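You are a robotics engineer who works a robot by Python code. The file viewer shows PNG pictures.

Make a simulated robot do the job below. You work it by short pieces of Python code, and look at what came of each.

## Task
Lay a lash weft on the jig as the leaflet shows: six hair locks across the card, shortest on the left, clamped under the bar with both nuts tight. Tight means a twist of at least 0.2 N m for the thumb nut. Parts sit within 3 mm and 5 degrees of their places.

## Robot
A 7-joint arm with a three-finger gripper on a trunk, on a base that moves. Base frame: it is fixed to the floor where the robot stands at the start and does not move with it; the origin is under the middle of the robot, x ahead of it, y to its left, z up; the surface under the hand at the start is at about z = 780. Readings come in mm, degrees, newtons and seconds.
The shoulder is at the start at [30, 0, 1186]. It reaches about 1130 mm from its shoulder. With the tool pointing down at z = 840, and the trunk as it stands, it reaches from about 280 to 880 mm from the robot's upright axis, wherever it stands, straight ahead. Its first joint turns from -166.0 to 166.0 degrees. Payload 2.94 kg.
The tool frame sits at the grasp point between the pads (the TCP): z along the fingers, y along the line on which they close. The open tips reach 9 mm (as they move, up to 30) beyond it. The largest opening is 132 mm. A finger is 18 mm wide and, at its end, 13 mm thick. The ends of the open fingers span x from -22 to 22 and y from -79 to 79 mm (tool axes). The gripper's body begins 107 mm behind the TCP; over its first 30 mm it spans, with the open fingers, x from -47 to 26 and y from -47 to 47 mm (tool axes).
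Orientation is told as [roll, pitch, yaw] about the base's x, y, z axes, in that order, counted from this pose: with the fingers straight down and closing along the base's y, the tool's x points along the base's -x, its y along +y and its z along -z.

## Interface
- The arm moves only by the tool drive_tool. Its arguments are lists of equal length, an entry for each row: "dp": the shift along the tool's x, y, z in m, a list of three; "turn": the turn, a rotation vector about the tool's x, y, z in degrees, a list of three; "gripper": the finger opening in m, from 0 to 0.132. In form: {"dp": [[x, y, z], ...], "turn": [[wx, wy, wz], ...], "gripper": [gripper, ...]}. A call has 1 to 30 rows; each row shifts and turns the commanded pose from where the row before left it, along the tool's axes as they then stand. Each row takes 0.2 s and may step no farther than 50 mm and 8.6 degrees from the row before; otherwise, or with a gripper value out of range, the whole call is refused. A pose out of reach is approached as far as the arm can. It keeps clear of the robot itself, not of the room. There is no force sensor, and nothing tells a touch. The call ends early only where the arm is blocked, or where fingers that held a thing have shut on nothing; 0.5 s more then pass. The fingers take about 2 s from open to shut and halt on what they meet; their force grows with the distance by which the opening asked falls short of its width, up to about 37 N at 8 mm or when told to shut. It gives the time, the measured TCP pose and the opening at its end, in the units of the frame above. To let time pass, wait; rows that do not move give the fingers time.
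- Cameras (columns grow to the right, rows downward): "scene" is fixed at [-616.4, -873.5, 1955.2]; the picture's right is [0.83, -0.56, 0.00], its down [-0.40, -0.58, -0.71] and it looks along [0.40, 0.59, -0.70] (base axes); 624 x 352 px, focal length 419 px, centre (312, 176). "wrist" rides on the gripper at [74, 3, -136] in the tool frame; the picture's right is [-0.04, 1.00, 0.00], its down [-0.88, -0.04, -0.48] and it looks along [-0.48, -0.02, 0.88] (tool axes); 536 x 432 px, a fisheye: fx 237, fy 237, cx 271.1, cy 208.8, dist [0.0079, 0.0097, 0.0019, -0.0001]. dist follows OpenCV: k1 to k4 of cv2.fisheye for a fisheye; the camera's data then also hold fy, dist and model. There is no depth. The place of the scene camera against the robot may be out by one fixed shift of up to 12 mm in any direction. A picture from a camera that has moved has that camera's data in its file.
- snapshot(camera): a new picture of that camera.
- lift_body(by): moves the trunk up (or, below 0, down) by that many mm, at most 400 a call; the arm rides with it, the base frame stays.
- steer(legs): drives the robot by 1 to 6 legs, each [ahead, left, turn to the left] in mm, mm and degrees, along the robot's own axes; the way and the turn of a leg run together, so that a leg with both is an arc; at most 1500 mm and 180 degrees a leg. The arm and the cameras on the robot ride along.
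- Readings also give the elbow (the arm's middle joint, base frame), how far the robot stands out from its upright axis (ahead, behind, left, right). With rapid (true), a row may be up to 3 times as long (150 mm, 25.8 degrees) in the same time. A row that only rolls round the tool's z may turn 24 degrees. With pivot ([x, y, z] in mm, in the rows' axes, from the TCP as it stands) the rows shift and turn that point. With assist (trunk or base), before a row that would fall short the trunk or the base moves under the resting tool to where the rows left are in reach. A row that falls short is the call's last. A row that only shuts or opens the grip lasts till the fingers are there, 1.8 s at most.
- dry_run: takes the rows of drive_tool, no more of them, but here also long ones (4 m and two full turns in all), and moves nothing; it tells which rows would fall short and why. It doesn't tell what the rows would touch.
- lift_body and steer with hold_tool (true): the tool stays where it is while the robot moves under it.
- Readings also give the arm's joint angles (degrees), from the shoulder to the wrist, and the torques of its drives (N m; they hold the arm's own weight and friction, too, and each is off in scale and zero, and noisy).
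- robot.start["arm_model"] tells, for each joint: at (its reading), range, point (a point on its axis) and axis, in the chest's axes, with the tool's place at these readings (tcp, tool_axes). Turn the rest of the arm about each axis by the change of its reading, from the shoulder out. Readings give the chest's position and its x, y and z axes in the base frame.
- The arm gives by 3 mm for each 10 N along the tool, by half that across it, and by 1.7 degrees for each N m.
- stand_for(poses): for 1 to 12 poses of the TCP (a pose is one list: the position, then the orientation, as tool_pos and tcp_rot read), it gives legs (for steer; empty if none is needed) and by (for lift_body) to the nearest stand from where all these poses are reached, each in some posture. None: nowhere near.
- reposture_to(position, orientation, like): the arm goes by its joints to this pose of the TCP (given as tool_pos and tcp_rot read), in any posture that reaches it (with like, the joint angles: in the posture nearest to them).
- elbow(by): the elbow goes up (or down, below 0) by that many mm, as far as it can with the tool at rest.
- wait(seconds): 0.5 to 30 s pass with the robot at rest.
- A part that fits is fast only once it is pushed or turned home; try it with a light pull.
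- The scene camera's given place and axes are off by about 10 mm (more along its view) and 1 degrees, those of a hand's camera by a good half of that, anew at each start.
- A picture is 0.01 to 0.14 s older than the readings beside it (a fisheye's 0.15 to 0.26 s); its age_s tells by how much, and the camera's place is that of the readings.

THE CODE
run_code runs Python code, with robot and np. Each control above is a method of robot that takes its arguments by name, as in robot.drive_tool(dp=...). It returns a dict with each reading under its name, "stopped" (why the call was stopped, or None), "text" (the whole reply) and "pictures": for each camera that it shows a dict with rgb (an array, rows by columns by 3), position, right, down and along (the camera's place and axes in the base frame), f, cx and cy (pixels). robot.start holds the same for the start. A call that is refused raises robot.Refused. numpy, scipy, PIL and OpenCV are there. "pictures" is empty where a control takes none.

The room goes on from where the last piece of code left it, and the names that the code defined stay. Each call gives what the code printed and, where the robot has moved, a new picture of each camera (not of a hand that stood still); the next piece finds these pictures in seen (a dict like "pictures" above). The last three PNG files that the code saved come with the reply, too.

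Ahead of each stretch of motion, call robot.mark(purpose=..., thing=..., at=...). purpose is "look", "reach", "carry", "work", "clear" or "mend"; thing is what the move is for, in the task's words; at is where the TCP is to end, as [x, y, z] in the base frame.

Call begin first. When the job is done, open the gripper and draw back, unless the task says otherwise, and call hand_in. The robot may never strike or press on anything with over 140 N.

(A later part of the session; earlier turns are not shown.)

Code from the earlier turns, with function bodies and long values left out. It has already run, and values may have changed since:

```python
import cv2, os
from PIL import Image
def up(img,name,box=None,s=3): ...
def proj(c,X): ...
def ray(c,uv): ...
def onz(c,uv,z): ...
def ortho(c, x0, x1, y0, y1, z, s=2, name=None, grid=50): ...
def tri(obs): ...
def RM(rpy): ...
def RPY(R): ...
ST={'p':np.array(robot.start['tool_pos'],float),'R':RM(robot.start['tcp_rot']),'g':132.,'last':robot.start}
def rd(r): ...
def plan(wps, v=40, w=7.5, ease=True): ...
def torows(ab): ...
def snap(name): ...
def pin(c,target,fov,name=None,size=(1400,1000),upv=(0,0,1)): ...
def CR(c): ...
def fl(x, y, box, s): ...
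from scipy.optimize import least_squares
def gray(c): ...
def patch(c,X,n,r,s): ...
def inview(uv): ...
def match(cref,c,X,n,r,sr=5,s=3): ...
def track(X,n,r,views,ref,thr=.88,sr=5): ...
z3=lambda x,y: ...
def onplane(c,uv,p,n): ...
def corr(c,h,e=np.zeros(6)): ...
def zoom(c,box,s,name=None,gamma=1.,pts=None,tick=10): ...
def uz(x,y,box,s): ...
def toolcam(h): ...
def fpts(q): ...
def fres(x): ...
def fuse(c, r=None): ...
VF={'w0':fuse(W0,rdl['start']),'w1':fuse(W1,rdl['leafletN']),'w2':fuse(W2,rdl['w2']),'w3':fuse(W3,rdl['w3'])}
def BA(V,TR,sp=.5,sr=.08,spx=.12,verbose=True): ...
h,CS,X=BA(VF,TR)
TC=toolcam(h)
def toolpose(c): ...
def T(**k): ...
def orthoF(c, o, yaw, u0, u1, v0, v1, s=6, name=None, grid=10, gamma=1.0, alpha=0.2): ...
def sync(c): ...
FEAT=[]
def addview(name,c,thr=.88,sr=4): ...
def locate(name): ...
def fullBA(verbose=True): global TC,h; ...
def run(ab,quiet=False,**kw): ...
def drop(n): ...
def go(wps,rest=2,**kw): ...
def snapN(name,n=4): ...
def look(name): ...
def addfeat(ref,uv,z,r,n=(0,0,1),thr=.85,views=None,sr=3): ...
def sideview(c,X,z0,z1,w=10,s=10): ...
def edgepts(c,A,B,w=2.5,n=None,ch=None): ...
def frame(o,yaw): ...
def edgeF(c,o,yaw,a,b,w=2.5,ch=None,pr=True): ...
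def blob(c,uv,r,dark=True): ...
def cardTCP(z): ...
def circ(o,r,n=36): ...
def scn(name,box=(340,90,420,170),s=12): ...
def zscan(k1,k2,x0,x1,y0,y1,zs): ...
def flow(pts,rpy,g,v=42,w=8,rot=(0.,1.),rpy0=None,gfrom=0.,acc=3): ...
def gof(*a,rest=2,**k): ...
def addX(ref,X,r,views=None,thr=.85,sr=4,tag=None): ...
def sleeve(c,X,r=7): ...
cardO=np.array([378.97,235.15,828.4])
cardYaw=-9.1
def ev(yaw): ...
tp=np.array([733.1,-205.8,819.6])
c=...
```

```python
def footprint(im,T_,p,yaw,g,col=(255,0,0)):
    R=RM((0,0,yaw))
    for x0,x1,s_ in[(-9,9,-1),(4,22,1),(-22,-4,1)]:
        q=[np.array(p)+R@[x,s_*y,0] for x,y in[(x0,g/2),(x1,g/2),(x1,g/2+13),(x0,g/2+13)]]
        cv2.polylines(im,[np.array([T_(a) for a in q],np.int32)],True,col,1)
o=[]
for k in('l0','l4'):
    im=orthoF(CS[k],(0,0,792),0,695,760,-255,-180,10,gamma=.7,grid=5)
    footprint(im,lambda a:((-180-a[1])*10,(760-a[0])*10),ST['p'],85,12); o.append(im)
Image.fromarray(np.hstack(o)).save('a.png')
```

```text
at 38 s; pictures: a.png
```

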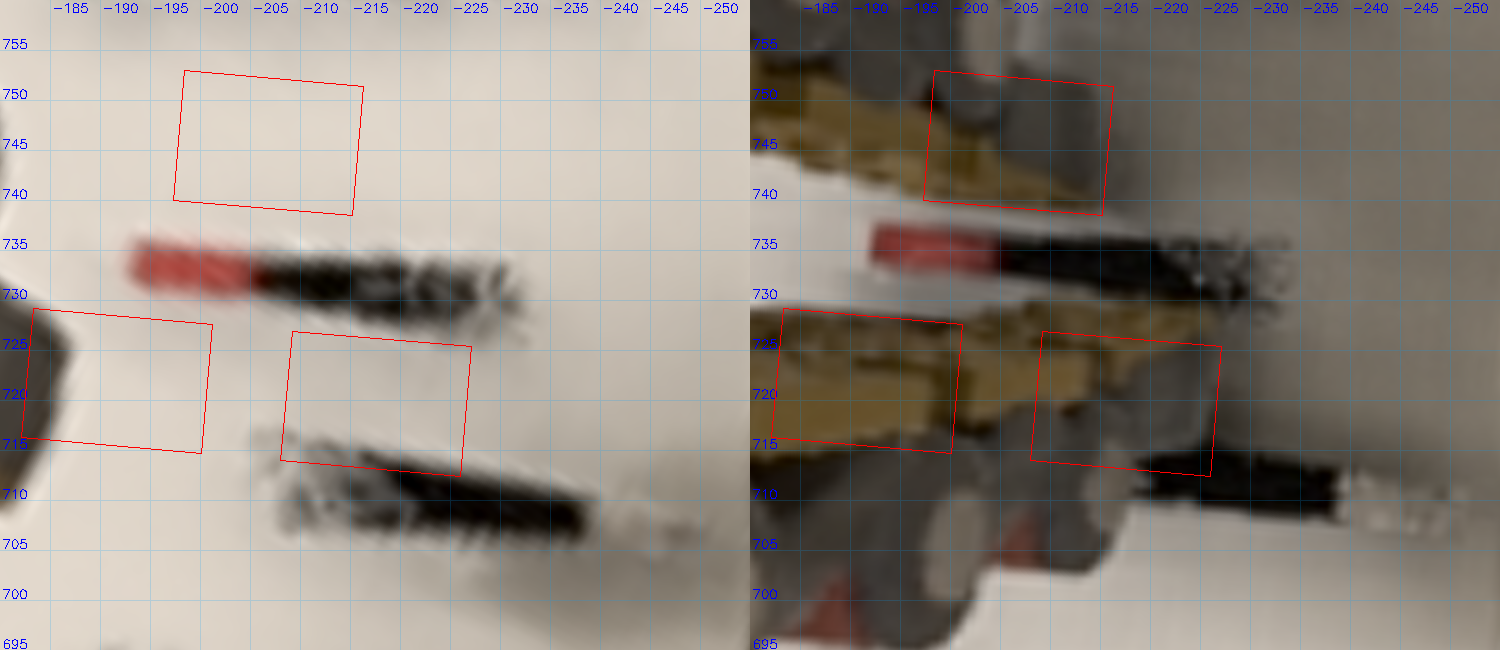

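```python
for k in['l0','l1','l2','l3','l4']:
    print(k,np.round([edgeF(CS[k],(716,-213,788.9),-3,a,b,pr=False,w=3.5)[0] for a,b in[((-95,-42.3),(-40,-42.3)),((-95,42.3),(-65,42.3)),((-100,38),(-100,-38)),((100,38),(100,-38))]],2), CS[k]['rd']['joint torques'])
Image.fromarray(np.hstack([zoom(CS[k],(235,150,305,250),7,None,.6) for k in('l2','l3','l4')])).save('a.png')
zs=np.arange(784,800,.25)
for a,b in[('l0','l1'),('l0','w0'),('l0','w1'),('l1','w1'),('l1','w0')]:
    zscan(a,b,655,692,-240,-178,zs); zscan(a,b,632,658,-240,-176,zs)
zoom(CS['l1'],(385,225,500,345),10,'b.png');
```

```text
l0 [-42.92  41.55 -99.82  99.18] [-0.57, -33.21, -26.76, -12.11, -0.02, 0.31, 0.02]
l1 [-42.79  41.42 -99.8   99.16] [-0.42, -36.36, -27.29, -12.01, -0.05, 0.31, 0.03]
l2 [-42.53  41.49 -99.8   99.15] [-1.48, -31.31, -23.65, -10.76, 0.12, -0.69, -0.04]
l3 [-42.65  41.37 -99.68  99.17] [-0.74, -37.07, -26.76, -11.44, -0.1, 0.2, 0.02]
l4 [-42.52  41.53 -99.74  99.12] [-1.62, -32.73, -23.6, -10.14, 0.12, -0.21, 0.04]
l0 l1 790.5 0.836
l0 l1 791.5 0.969
l0 w0 793.0 0.811
l0 w0 792.5 0.918
l0 w1 792.25 0.813
l0 w1 792.0 0.912
l1 w1 792.0 0.964
l1 w1 791.75 0.911
l1 w0 792.5 0.954
l1 w0 792.0 0.909
at 38 s; pictures: a.png, b.png
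```

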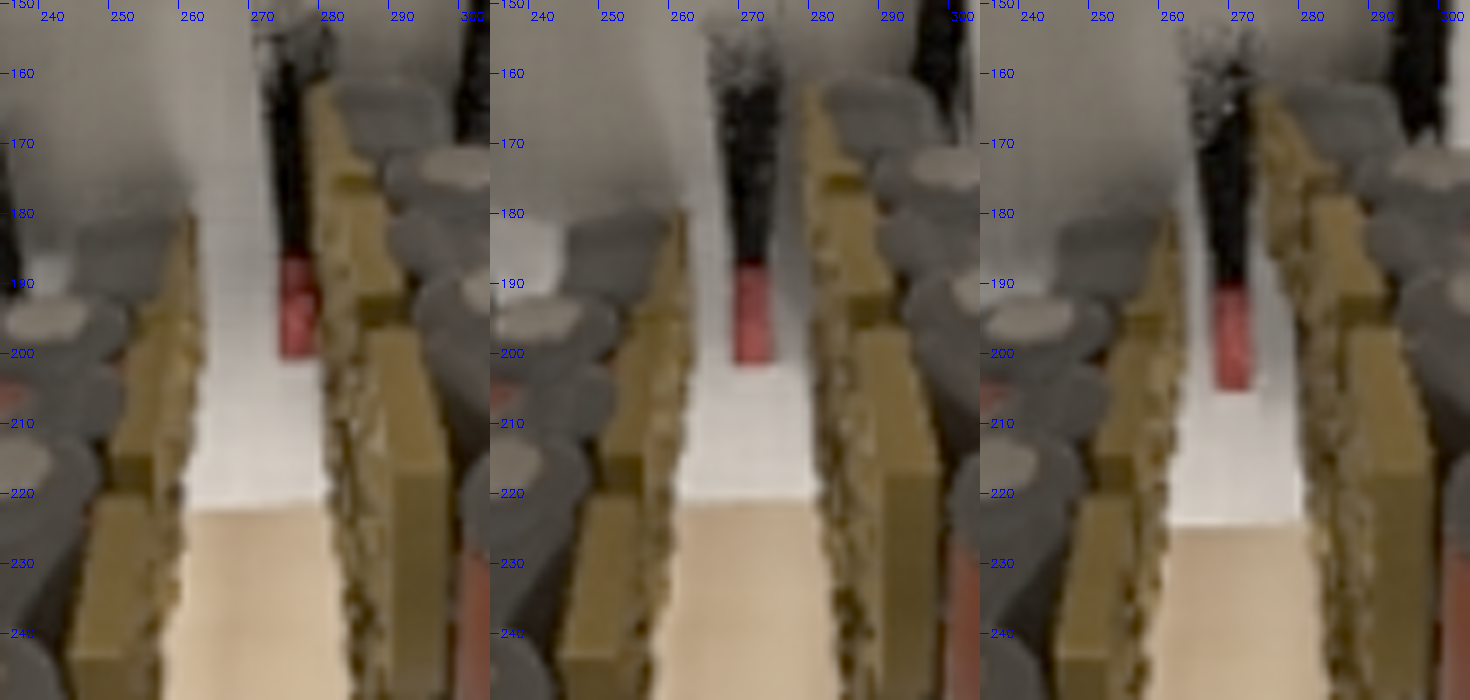

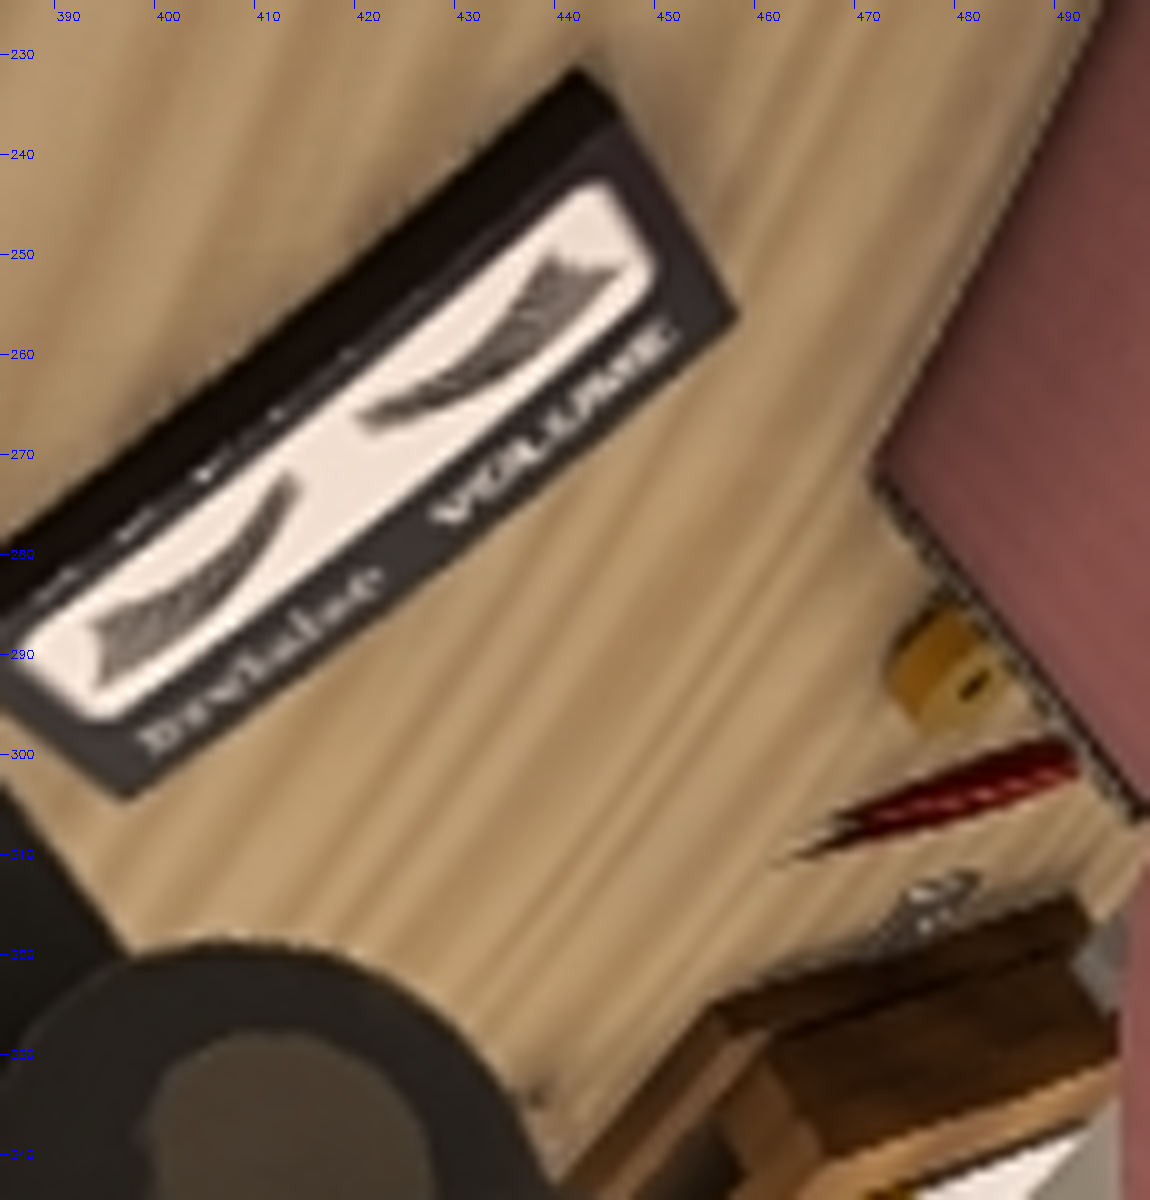

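```python
ST['p']=np.array([733.1,-205.8,819.2]); ST['R']=RM((0,0,85))
go([((732.1,-205.8,821.5),None,12,.8),((732.1,-205.8,823.5),None,12,1)])
c=look('l5')
def trayview(c,p,yaw,g,name,box=(695,775,-255,-175),z=792.2):
    im=orthoF(c,(0,0,z),0,*box,12,gamma=.7,grid=5)
    footprint(im,lambda a:((box[3]-a[1])*12,(box[1]-a[0])*12),p,yaw,g); Image.fromarray(im).save(name)
trayview(c,ST['p'],85,12,'a.png')
```

```text
t 39.2 cmd [ 732.1 -205.8  823.5] [ 0.  0. 85.] raw [ 733.8 -204.6  820. ] [ 0.  -0.1 84.9] | meas [732.0, -206.7, 822.6] [0.0, -0.5, 85.1] open 12.1 
  q [16.6, 50.2, 23.7, 59.8, 0.6, 46.1, -102.0] tau [-0.32, -37.12, -26.87, -11.75, -0.06, 0.22, -0.02] chest [8.0, -1.8, 1184.4]
l5 13 pts e [-0.66  0.01  0.49  0.02  0.09 -0.12] med 0.08
sync: est-cmd [-0.3  -0.82 -1.28] [ 0.4   0.08 -0.05]  est [ 731.8  -206.62  822.22] [ 0.11 -0.39 84.95]
at 39 s; pictures: scene, wrist, a.png
```

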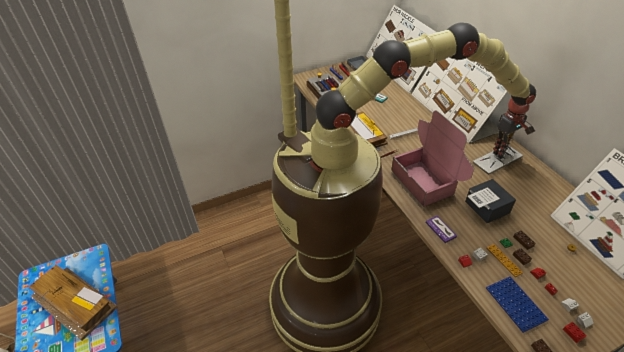

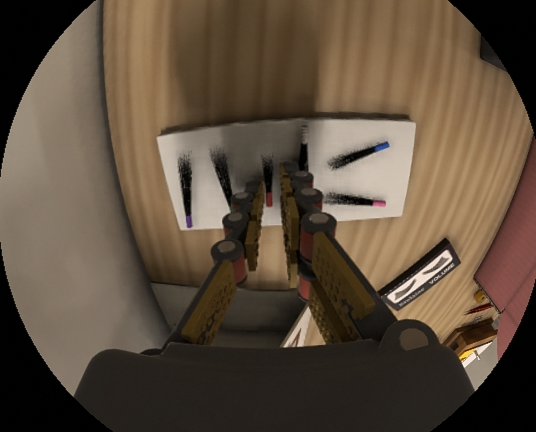

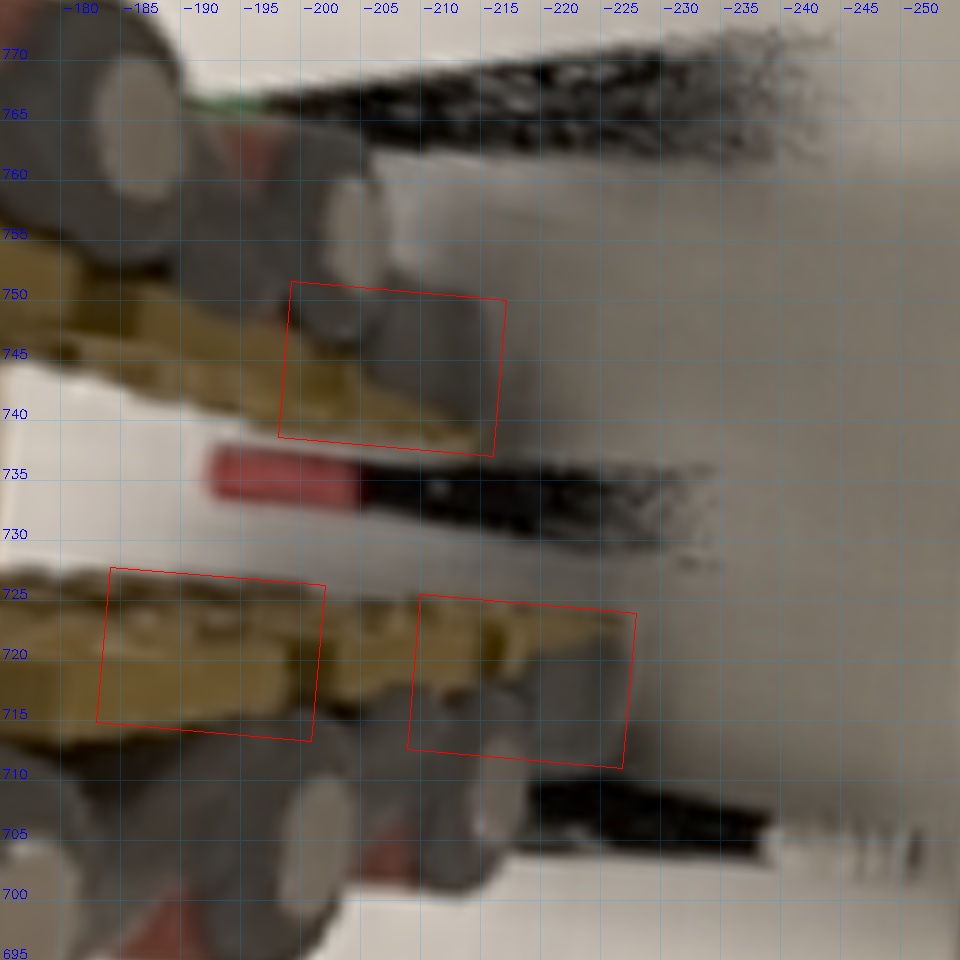

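```python
tp=np.array([734.9,-205.4,819.3])
robot.mark(purpose='reach',thing='30 mm hair lock',at=tp.tolist())
go([((732.3,-206.4,823.5),None,12,2),((734.9,-205.4,823.3),(0,0,85),12,1.5),(tp,None,12,1.5)])
c=look('l6'); trayview(c,ST['p'],85,12,'a.png')
if abs(ST['p'][2]-tp[2])<1 and abs(ST['p'][0]-tp[0])<1.5:
    go([(ST['p'],None,0)]); c=look('l7'); trayview(c,ST['p'],85,ST['last']['opening'],'b.png')
```

```text
t 40.9 cmd [ 734.9 -205.4  819.3] [ 0.  0. 85.] raw [ 736.9 -203.4  817.1] [-0.1  0.3 85. ] | meas [735.9, -203.8, 820.7] [0.0, 0.3, 85.1] open 12.1 
  q [16.2, 50.6, 23.6, 59.4, -0.3, 46.0, -101.1] tau [-0.58, -37.5, -26.76, -11.47, -0.07, 0.18, 0.0] chest [8.1, -1.7, 1184.4]
l6 13 pts e [-1.01 -0.57 -0.09 -0.03  0.09 -0.12] med 0.12
sync: est-cmd [-0.36  0.84  1.18] [-0.32  0.11  0.  ]  est [ 734.54 -204.56  820.48] [ 0.08  0.33 85.01]
at 41 s; pictures: scene, wrist, a.png
```

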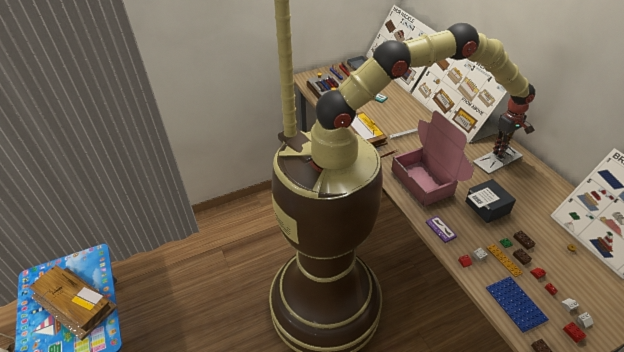

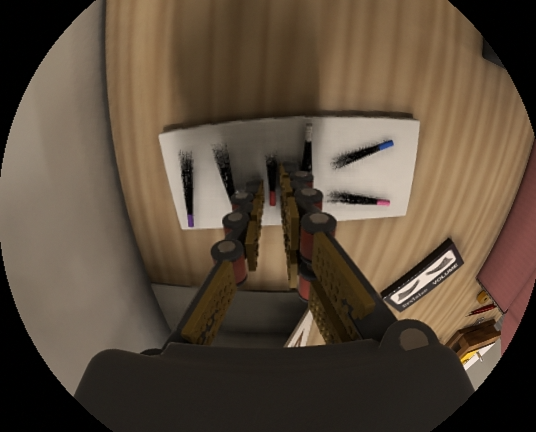

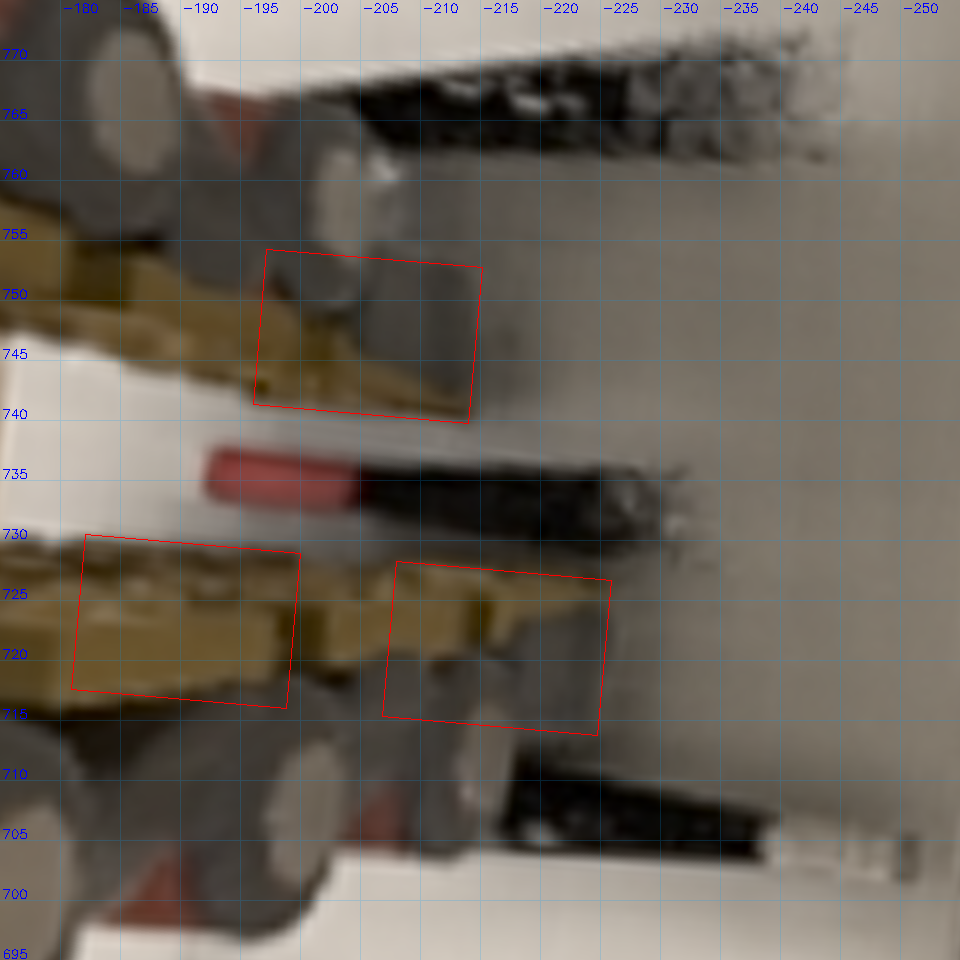

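```python
tp=ST['p']+[0,0,-1.3]
go([(tp,None,12),(tp,None,0)]); c=look('l7')
a=zoom(c,(240,135,305,225),10,None,.6)
robot.mark(purpose='carry',thing='30 mm hair lock',at=[395,278,861])
go([(ST['p']+[0,0,4],None,0,4),(ST['p']+[-2,1,22],None,0,9)]); c=look('l8')
Image.fromarray(np.hstack([a,zoom(c,(240,135,305,225),10,None,.6)])).save('a.png')
```

```text
t 42.6 cmd [ 734.5 -204.6  819.2] [ 0.1  0.3 85. ] raw [ 736.9 -203.4  815.8] [-0.1  0.3 85. ] | meas [735.1, -204.0, 818.0] [-0.1, 0.3, 85.1] open 7.0 
  q [16.1, 50.6, 23.7, 59.5, -0.4, 45.7, -101.0] tau [-0.46, -35.75, -26.03, -11.0, -0.04, 0.11, -0.02] chest [7.7, -1.7, 1184.4]
l7 13 pts e [-0.44 -0.53  0.43 -0.03  0.03 -0.12] med 0.13
sync: est-cmd [-0.54  0.31  0.09] [-0.04 -0.16 -0.02]  est [ 734.   -204.25  819.27] [-0.08  0.35 84.98]
t 43.9 cmd [ 732.  -203.2  841.3] [-0.1  0.3 85. ] raw [ 734.9 -202.4  837.8] [-0.1  0.3 85. ] | meas [733.3, -203.7, 839.4] [-0.1, 0.3, 85.1] open 7.0 
  q [16.1, 48.5, 23.6, 60.7, -0.3, 46.7, -101.0] tau [-0.61, -36.76, -27.14, -11.94, -0.06, 0.12, 0.02] chest [8.0, -1.7, 1184.4]
l8 15 pts e [-1.11  0.24 -0.73 -0.05  0.04 -0.08] med 0.21
sync: est-cmd [ 0.09  0.27 -1.96] [-0.    0.01  0.  ]  est [ 732.09 -202.98  839.32] [-0.07  0.35 84.99]
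at 44 s; pictures: scene, wrist, a.png
```

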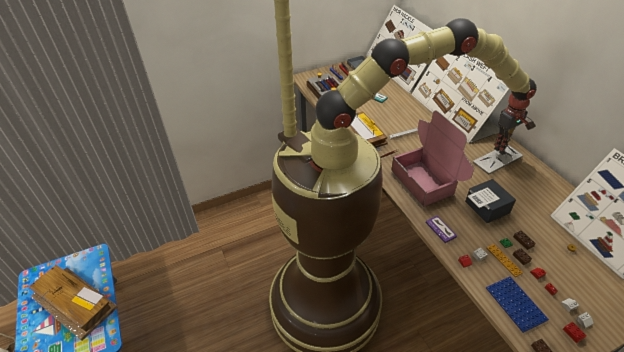

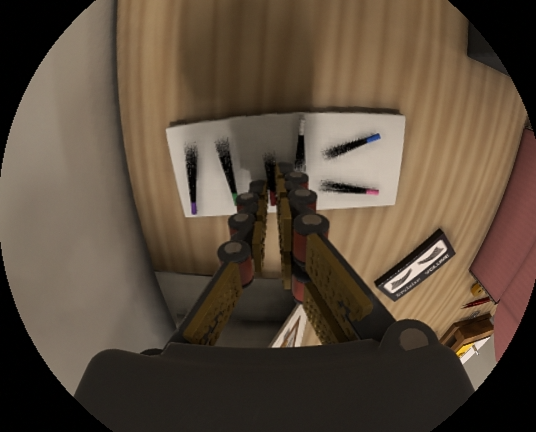

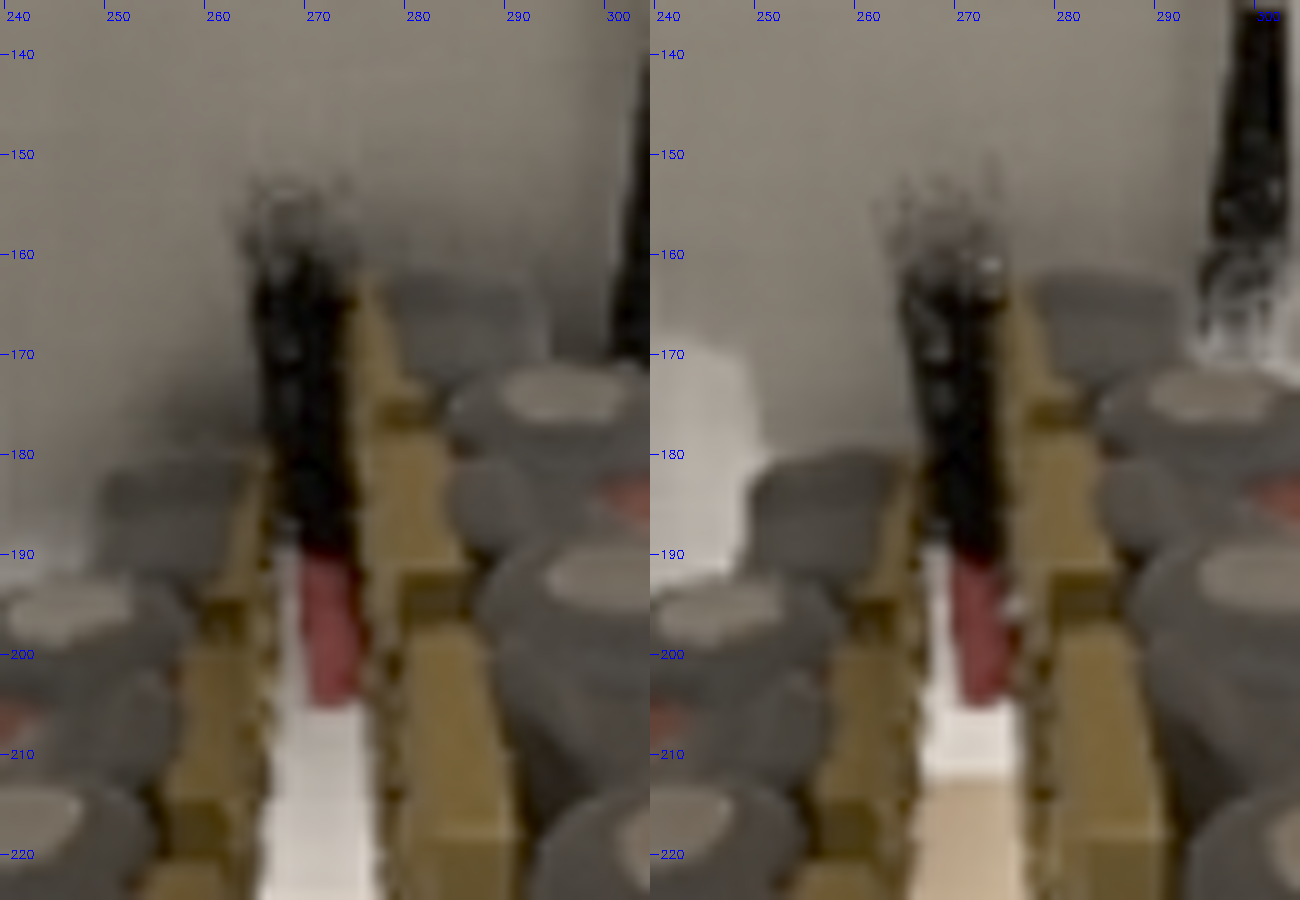

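```python
def inhand(c,zt=27.1,name=None,x0=-30,x1=60):
    d=dict(c); R=RM((0,0,0)); d.update(position=R@TC['position'],right=R@TC['right'],down=R@TC['down'],along=R@TC['along'])
    return orthoF(d,(0,0,-zt),0,-x1,-x0,-20,20,14,name,grid=5,gamma=.6)
inhand(c,name='b.png',x0=-20,x1=35)
for k in('l2','l4','l5','l6','l7'): drop(k)
Fc,Fci=frame(cardO,cardYaw); VP=[44.65,26.8,8.9,-8.9,-26.8,-44.65]
hv=Fc(9.5,VP[0],62)
gof([(725,-200,890),(625,-70,930),(570,170,935),Fc(20,VP[0],100),hv],(0,0,cardYaw),0,rot=(.06,.92),rest=3)
c=look('p0')
zoom(c,(0,0,536,350),3,'a.png',tick=50); orthoF(c,cardO,cardYaw,-65,55,-110,110,7,'c.png');
```

```text
t 49.0 cmd [395.4 277.7 890.4] [ 0.   0.  -9.1] raw [398.1 278.2 889.5] [ 0.1  0.  -9.1] | meas [397.5, 276.8, 890.2] [0.1, -0.1, -9.0] open 7.0 
  q [-37.0, 10.2, 40.5, 103.7, 0.1, 25.3, 45.9] tau [-0.28, -21.75, -21.16, -7.64, -0.07, 0.15, 0.06] chest [3.2, 3.3, 1184.9]
p0 9 pts e [-0.02  0.5   0.3   0.07 -0.06  0.01] med 0.16
sync: est-cmd [2.09 0.24 0.31] [ 0.14 -0.13  0.15]  est [397.5  277.97 890.71] [ 0.16 -0.1  -8.95]
at 49 s; pictures: scene, wrist, b.png, a.png, c.png
```

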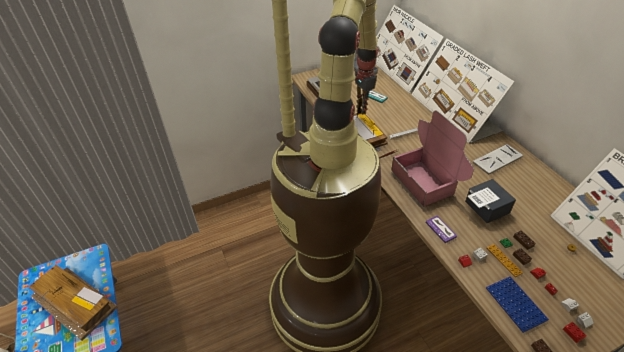

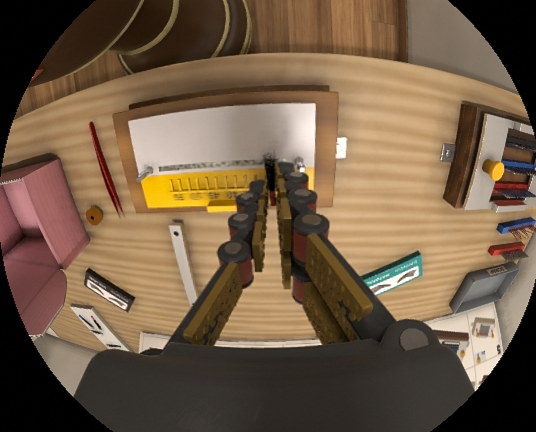

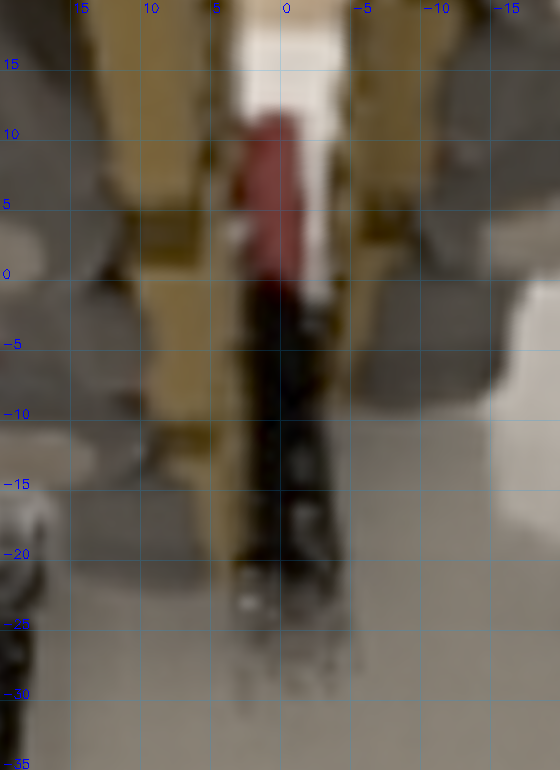

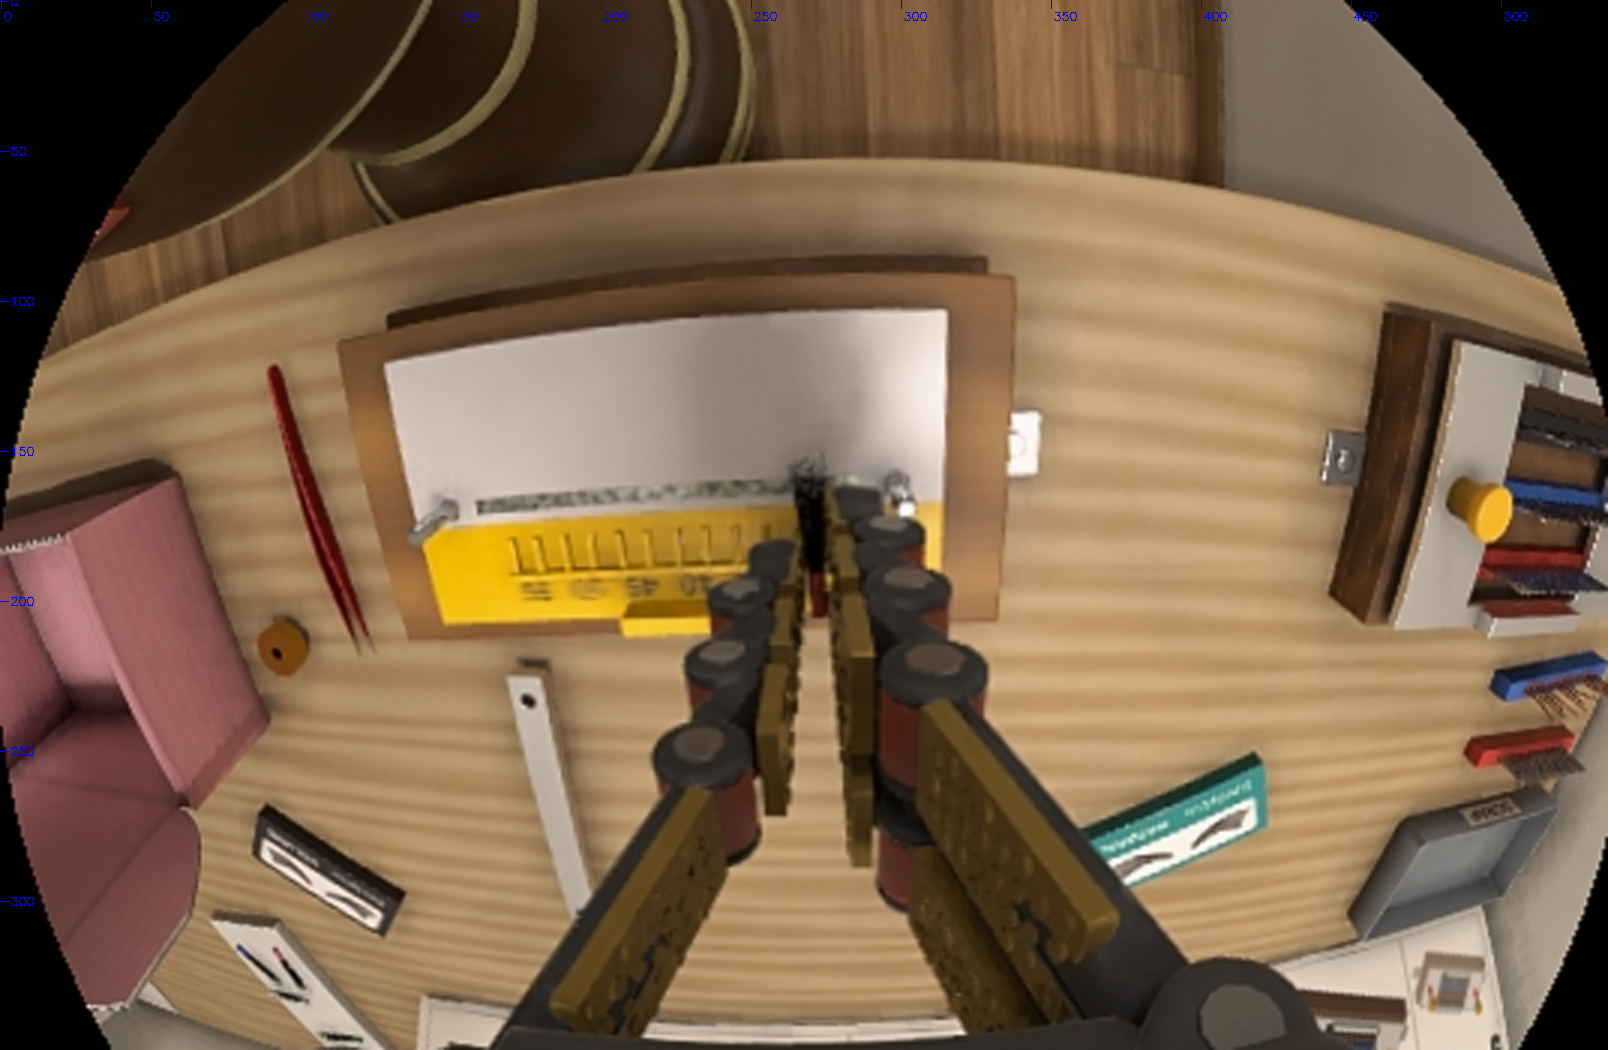

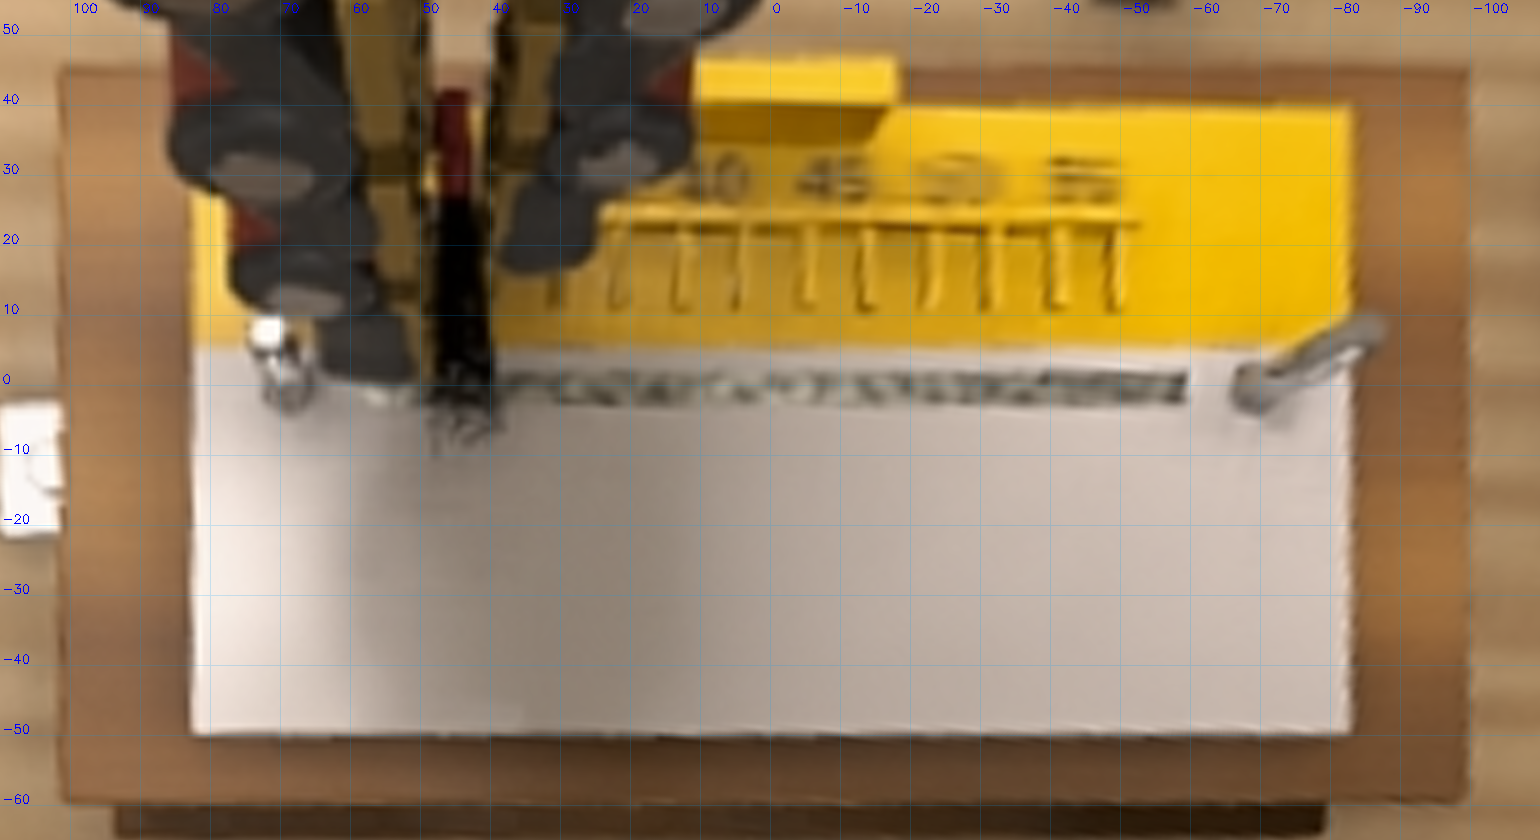

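```python
Ft,Fti=frame((716,-213,788.9),-3)
SEG={'card':[(Fc(-49.25,80),Fc(-49.25,-80)),(Fc(40.45,80),Fc(40.45,25)),(Fc(40.45,-25),Fc(40.45,-80)),(Fc(-47,82.55),Fc(38,82.55)),(Fc(-47,-82.55),Fc(38,-82.55))]}
ed=[edgeF(CS['l1'],(716,-213,788.9),-3,a,b) for a,b in[((-95,-42.3),(-35,-42.3)),((-95,42.3),(-45,42.3)),((-100,38),(-100,-38)),((100,38),(100,-38))]]
Ft,Fti=frame(Ft(-0.32,-0.2),np.mean([e[1] for e in ed])); tyaw=np.mean([e[1] for e in ed]); tO=Ft(0,0)
ed=[edgeF(CS['l1'],tO,tyaw,a,b)[0] for a,b in[((-95,-42.3),(-35,-42.3)),((-95,42.3),(-45,42.3)),((-100,38),(-100,-38)),((100,38),(100,-38))]]
SEG['tray']=[(Ft(-96,ed[0]),Ft(96,ed[0])),(Ft(-96,ed[1]),Ft(96,ed[1])),(Ft(ed[2],38),Ft(ed[2],-38)),(Ft(ed[3],38),Ft(ed[3],-38))]
def locate(name):
    fs=[f for f in FEAT if name in f['obs']]
    Xs=np.array([f['X'] for f in fs]).reshape(-1,3); U=np.array([f['obs'][name] for f in fs]).reshape(-1,2)
    c0=corr(VF[name],h); E=[]; g=VF[name]['rd']['opening']
    for sg in SEG.values():
        for A,B in sg:
            if np.linalg.norm((A+B)/2-c0['position'])>330 or not inview(proj(c0,np.array([(A+B)/2]))): continue
            uv=edgepts(c0,A,B,2.5)[::2]
            ok=~((uv[:,1]>156)&(np.abs(uv[:,0]-271)<26+g*.8+(uv[:,1]-156)*.55))&(uv[:,1]<335)&(uv[:,1]>3)
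            if ok.sum()>4: E.append((A,B,uv[ok]))
    def eres(cc):
        o=[np.zeros(0)]
        for A,B,uv in E:
            n=np.cross(A-cc['position'],B-cc['position']); o.append(237*ray(cc,uv)@n/np.linalg.norm(n))
        return np.concatenate(o)
    def res(e):
        cc=corr(VF[name],h,e)
        r=np.r_[(proj(cc,Xs)-U).ravel()/.3,eres(cc)/.25]; r=np.sign(r)*np.sqrt(2.25*np.log1p(r*r/2.25)); r[2*len(Xs):]*=.5
        return np.r_[r,e[:3]/.7,e[3:]/.08]
    s=least_squares(res,np.zeros(6)); CS[name]=corr(VF[name],h,s.x); er=eres(CS[name])
    print(name,len(fs),'pts',len(er),'edge; e',s.x.round(2),'med',np.median(np.abs(proj(CS[name],Xs)-U)).round(2) if len(fs) else None,np.median(np.abs(er)).round(2) if len(er) else None)
    return CS[name]
c=locate('p0'); sync(c); print(Fci(ST['p']))
# in hand: sleeve far end 12.2 ahead, centre 0.8 left, axis +2.7 deg
def placeTCP(i,end,lat,ang,hz,gap=21.3):
    yaw=cardYaw-ang; return Fc(gap-6,VP[i],hz)-(end-6)*ev(yaw)-lat*ev(yaw+90),(0,0,yaw)
tp,rp=placeTCP(0,11.7,0.8,2.6,36.5); print(Fci(tp))
gof([tp],rp,0,v=9,acc=2)
c=look('p1'); print(Fci(ST['p']))
orthoF(c,cardO+[0,0,3],cardYaw,-30,45,0,90,14,'a.png',gamma=.8,grid=5);
```

```text
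edge (-95, -42.3) (-35, -42.3) off -42.79 at -65 yaw -3.30 mad 0.11
  edge (-95, 42.3) (-45, 42.3) off 41.30 at -70 yaw -3.52 mad 0.16
  edge (-100, 38) (-100, -38) off -99.80 at -0 yaw -3.21 mad 0.06
  edge (100, 38) (100, -38) off 99.16 at -0 yaw -3.10 mad 0.07
  edge (-95, -42.3) (-35, -42.3) off -42.91 at -65 yaw -3.33 mad 0.11
  edge (-95, 42.3) (-45, 42.3) off 41.17 at -70 yaw -3.50 mad 0.16
  edge (-100, 38) (-100, -38) off -99.48 at -0 yaw -3.22 mad 0.08
  edge (100, 38) (100, -38) off 99.48 at -0 yaw -3.08 mad 0.07
p0 9 pts 196 edge; e [ 0.69  0.61  0.19  0.07 -0.07 -0.05] med 0.19 0.11
sync: est-cmd [ 0.71  0.03 -0.1 ] [-0.   -0.01 -0.05]  est [398.21 278.01 890.61] [ 0.16 -0.11 -9.  ]
[12.22114828 45.36006531 62.21278001]
[ 9.56957736 44.10939258 36.5       ]
t 50.5 cmd [395.4 277.2 864.9] [  0.    0.  -11.7] raw [395.2 277.3 863.8] [ -0.1   0.1 -11.8] | meas [393.9, 276.8, 866.0] [0.0, 0.0, -11.5] open 7.0 
  q [-37.1, 12.8, 41.9, 102.9, 0.3, 22.0, 48.4] tau [-0.04, -21.66, -20.87, -6.88, 0.0, 0.11, 0.0] chest [4.1, 5.2, 1188.4]
p1 10 pts 215 edge; e [ 1.49 -0.91  0.68  0.08  0.01 -0.07] med 0.17 0.14
sync: est-cmd [-0.33 -1.53  1.25] [ 0.15 -0.01  0.09]  est [395.07 275.66 866.15] [  0.15   0.02 -11.61]
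[ 9.48530323 42.55064974 37.74786253]
at 51 s; pictures: scene, wrist, a.png
```

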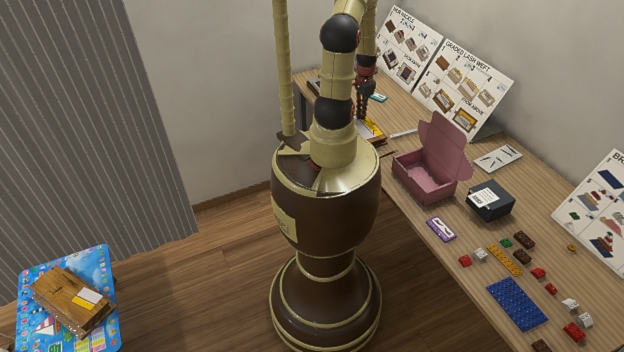

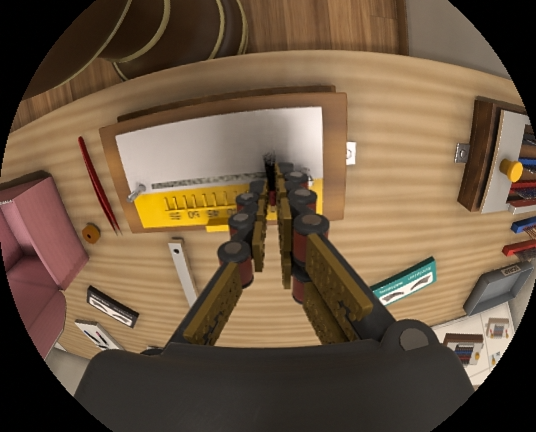

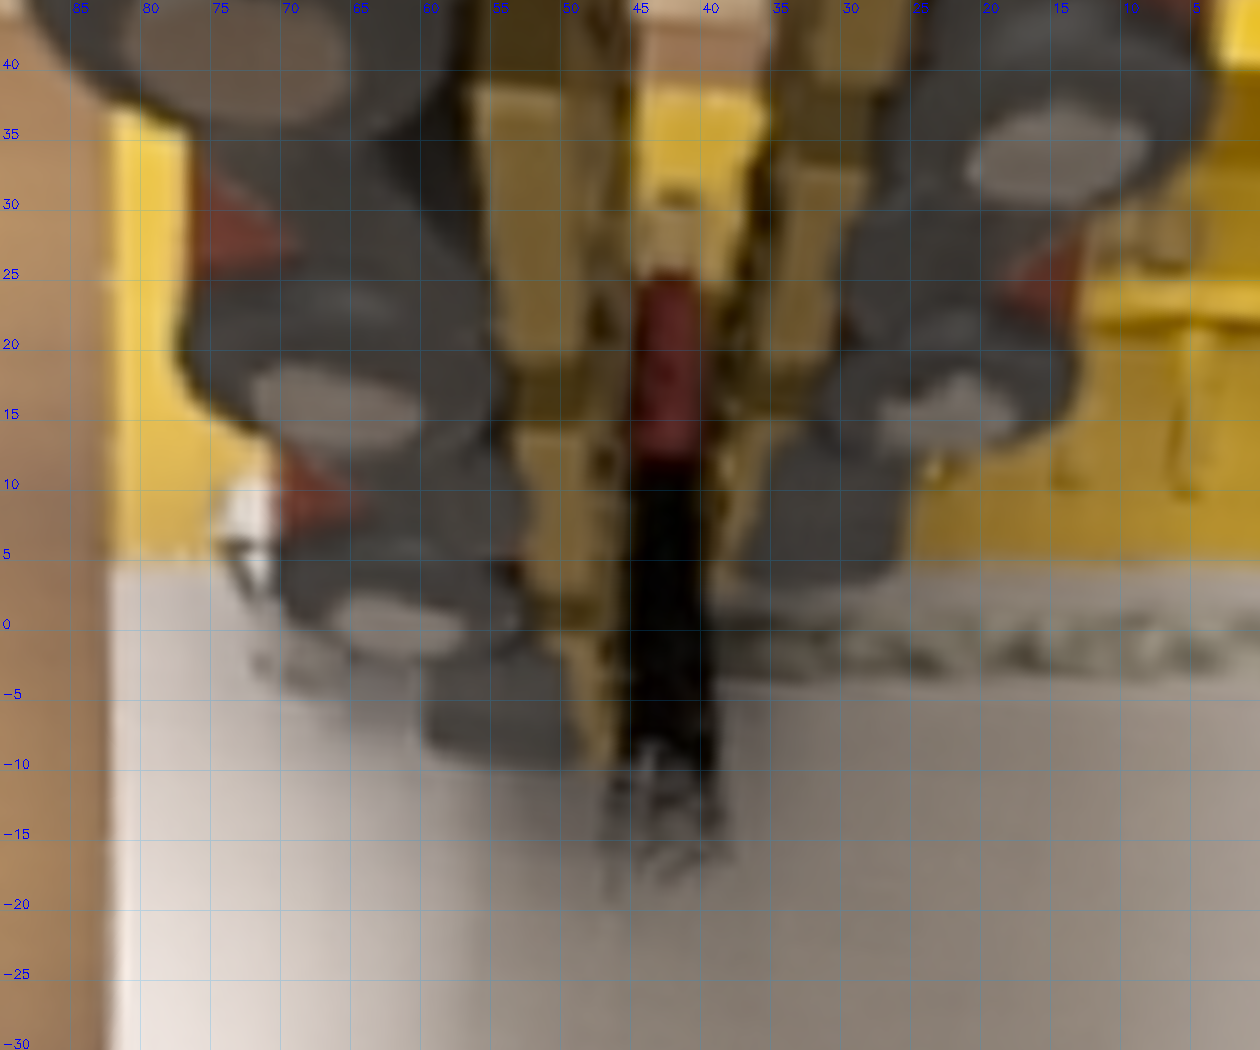

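```python
tp,rp=placeTCP(0,11.7,0.8,2.6,32.6)
go([(tp+[0,0,3],rp,0,1.5),(tp,rp,0,1.5)])
c=look('p2'); print(Fci(ST['p']),Fci(tp))
orthoF(c,cardO+[0,0,3],cardYaw,-30,45,0,90,12,'a.png',gamma=.8,grid=5);
```

```text
t 51.8 cmd [395.4 277.2 861. ] [  0.    0.  -11.7] raw [395.5 278.8 858.7] [ -0.2   0.1 -11.9] | meas [393.6, 278.0, 860.2] [0.0, 0.1, -12.1] open 7.0 
  q [-37.3, 13.6, 42.1, 102.4, 0.2, 21.7, 49.1] tau [-0.53, -22.68, -21.0, -6.55, -0.1, 0.23, 0.04] chest [4.2, 5.3, 1188.4]
p2 11 pts 216 edge; e [ 1.39 -1.66  0.19  0.07 -0.01 -0.06] med 0.2 0.14
sync: est-cmd [ 0.22 -0.18 -0.26] [ 0.12  0.06 -0.4 ]  est [395.61 277.01 860.74] [  0.1    0.08 -12.1 ]
[ 9.81301318 43.97028477 32.34189822] [ 9.56957736 44.10939258 32.6       ]
at 52 s; pictures: scene, wrist, a.png
```

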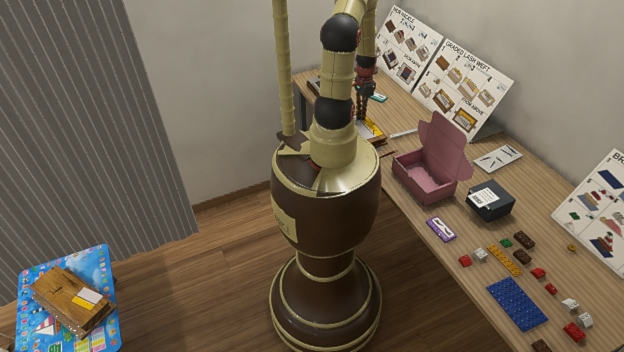

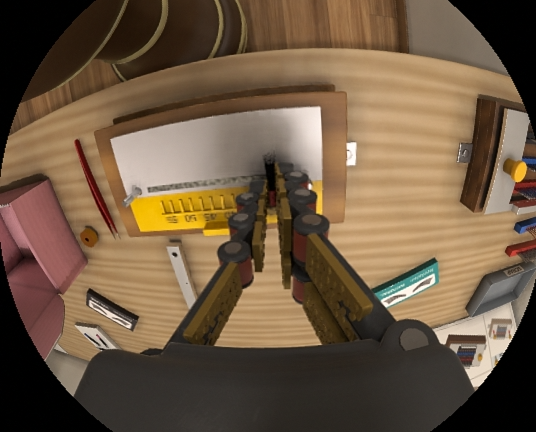

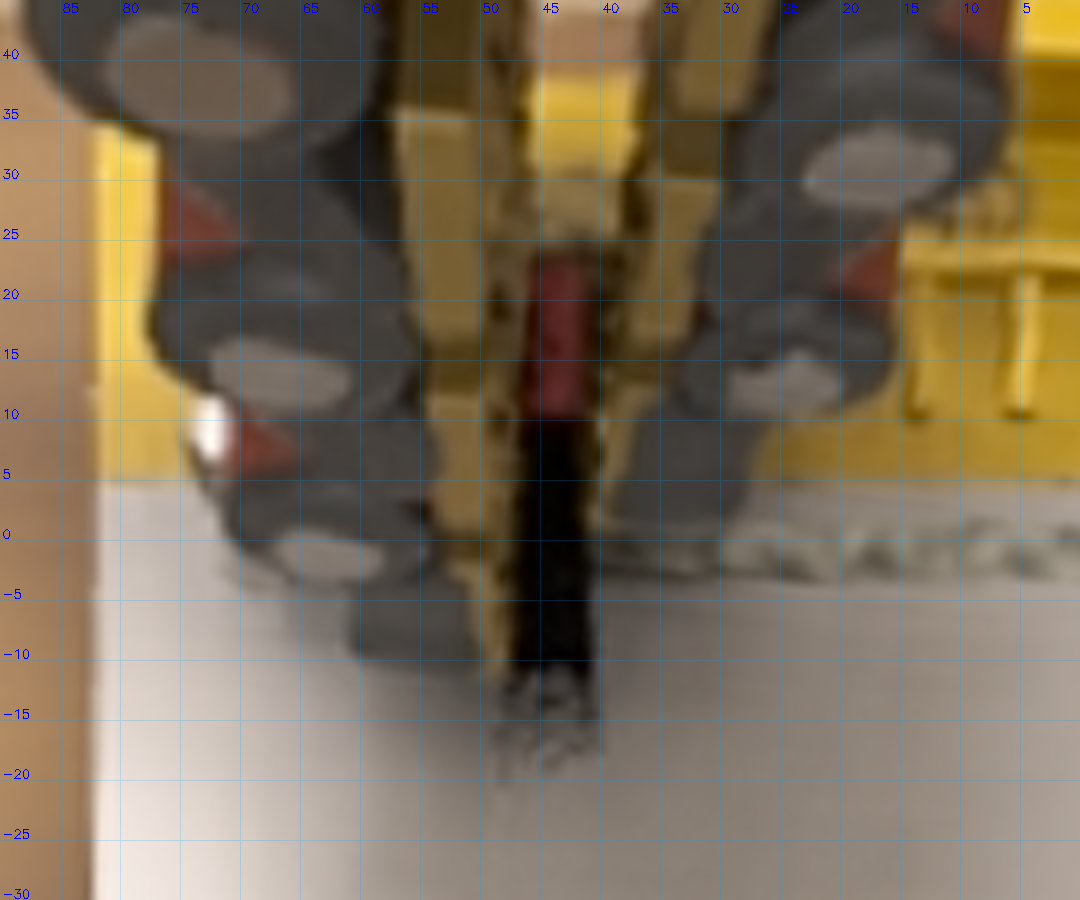

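```python
def release(name,thing):
    p=ST['p'].copy(); robot.mark(purpose='clear',thing=thing,at=(p+[0,0,45]+22*ev(cardYaw)).round(1).tolist())
    go([(p,None,12),(p+[0,0,6],None,12,3),(p+[0,0,24],None,12,9),(p+[0,0,45]+22*ev(cardYaw),None,12,16)])
    c=look(name); orthoF(c,cardO+[0,0,3],cardYaw,-52,45,-65,65,11,'a.png',gamma=1,grid=5); return c
c=release('p3','30 mm hair lock')
```

```text
t 54.4 cmd [417.3 273.5 905.7] [  0.1   0.1 -12.1] raw [417.3 275.7 903.7] [ -0.2   0.1 -11.9] | meas [416.4, 274.8, 905.7] [-0.2, -0.1, -12.0] open 12.1 
  q [-35.6, 10.7, 38.9, 102.5, -0.4, 27.7, 47.9] tau [-0.71, -21.35, -21.29, -8.71, -0.12, 0.13, 0.06] chest [4.0, 5.1, 1188.4]
p3 14 pts 197 edge; e [ 0.64 -1.24 -0.43  0.07 -0.06  0.04] med 0.3 0.09
sync: est-cmd [-1.03  0.29 -0.2 ] [-0.27 -0.13  0.1 ]  est [416.31 273.82 905.55] [ -0.14  -0.11 -12.  ]
at 54 s; pictures: scene, wrist, a.png
```

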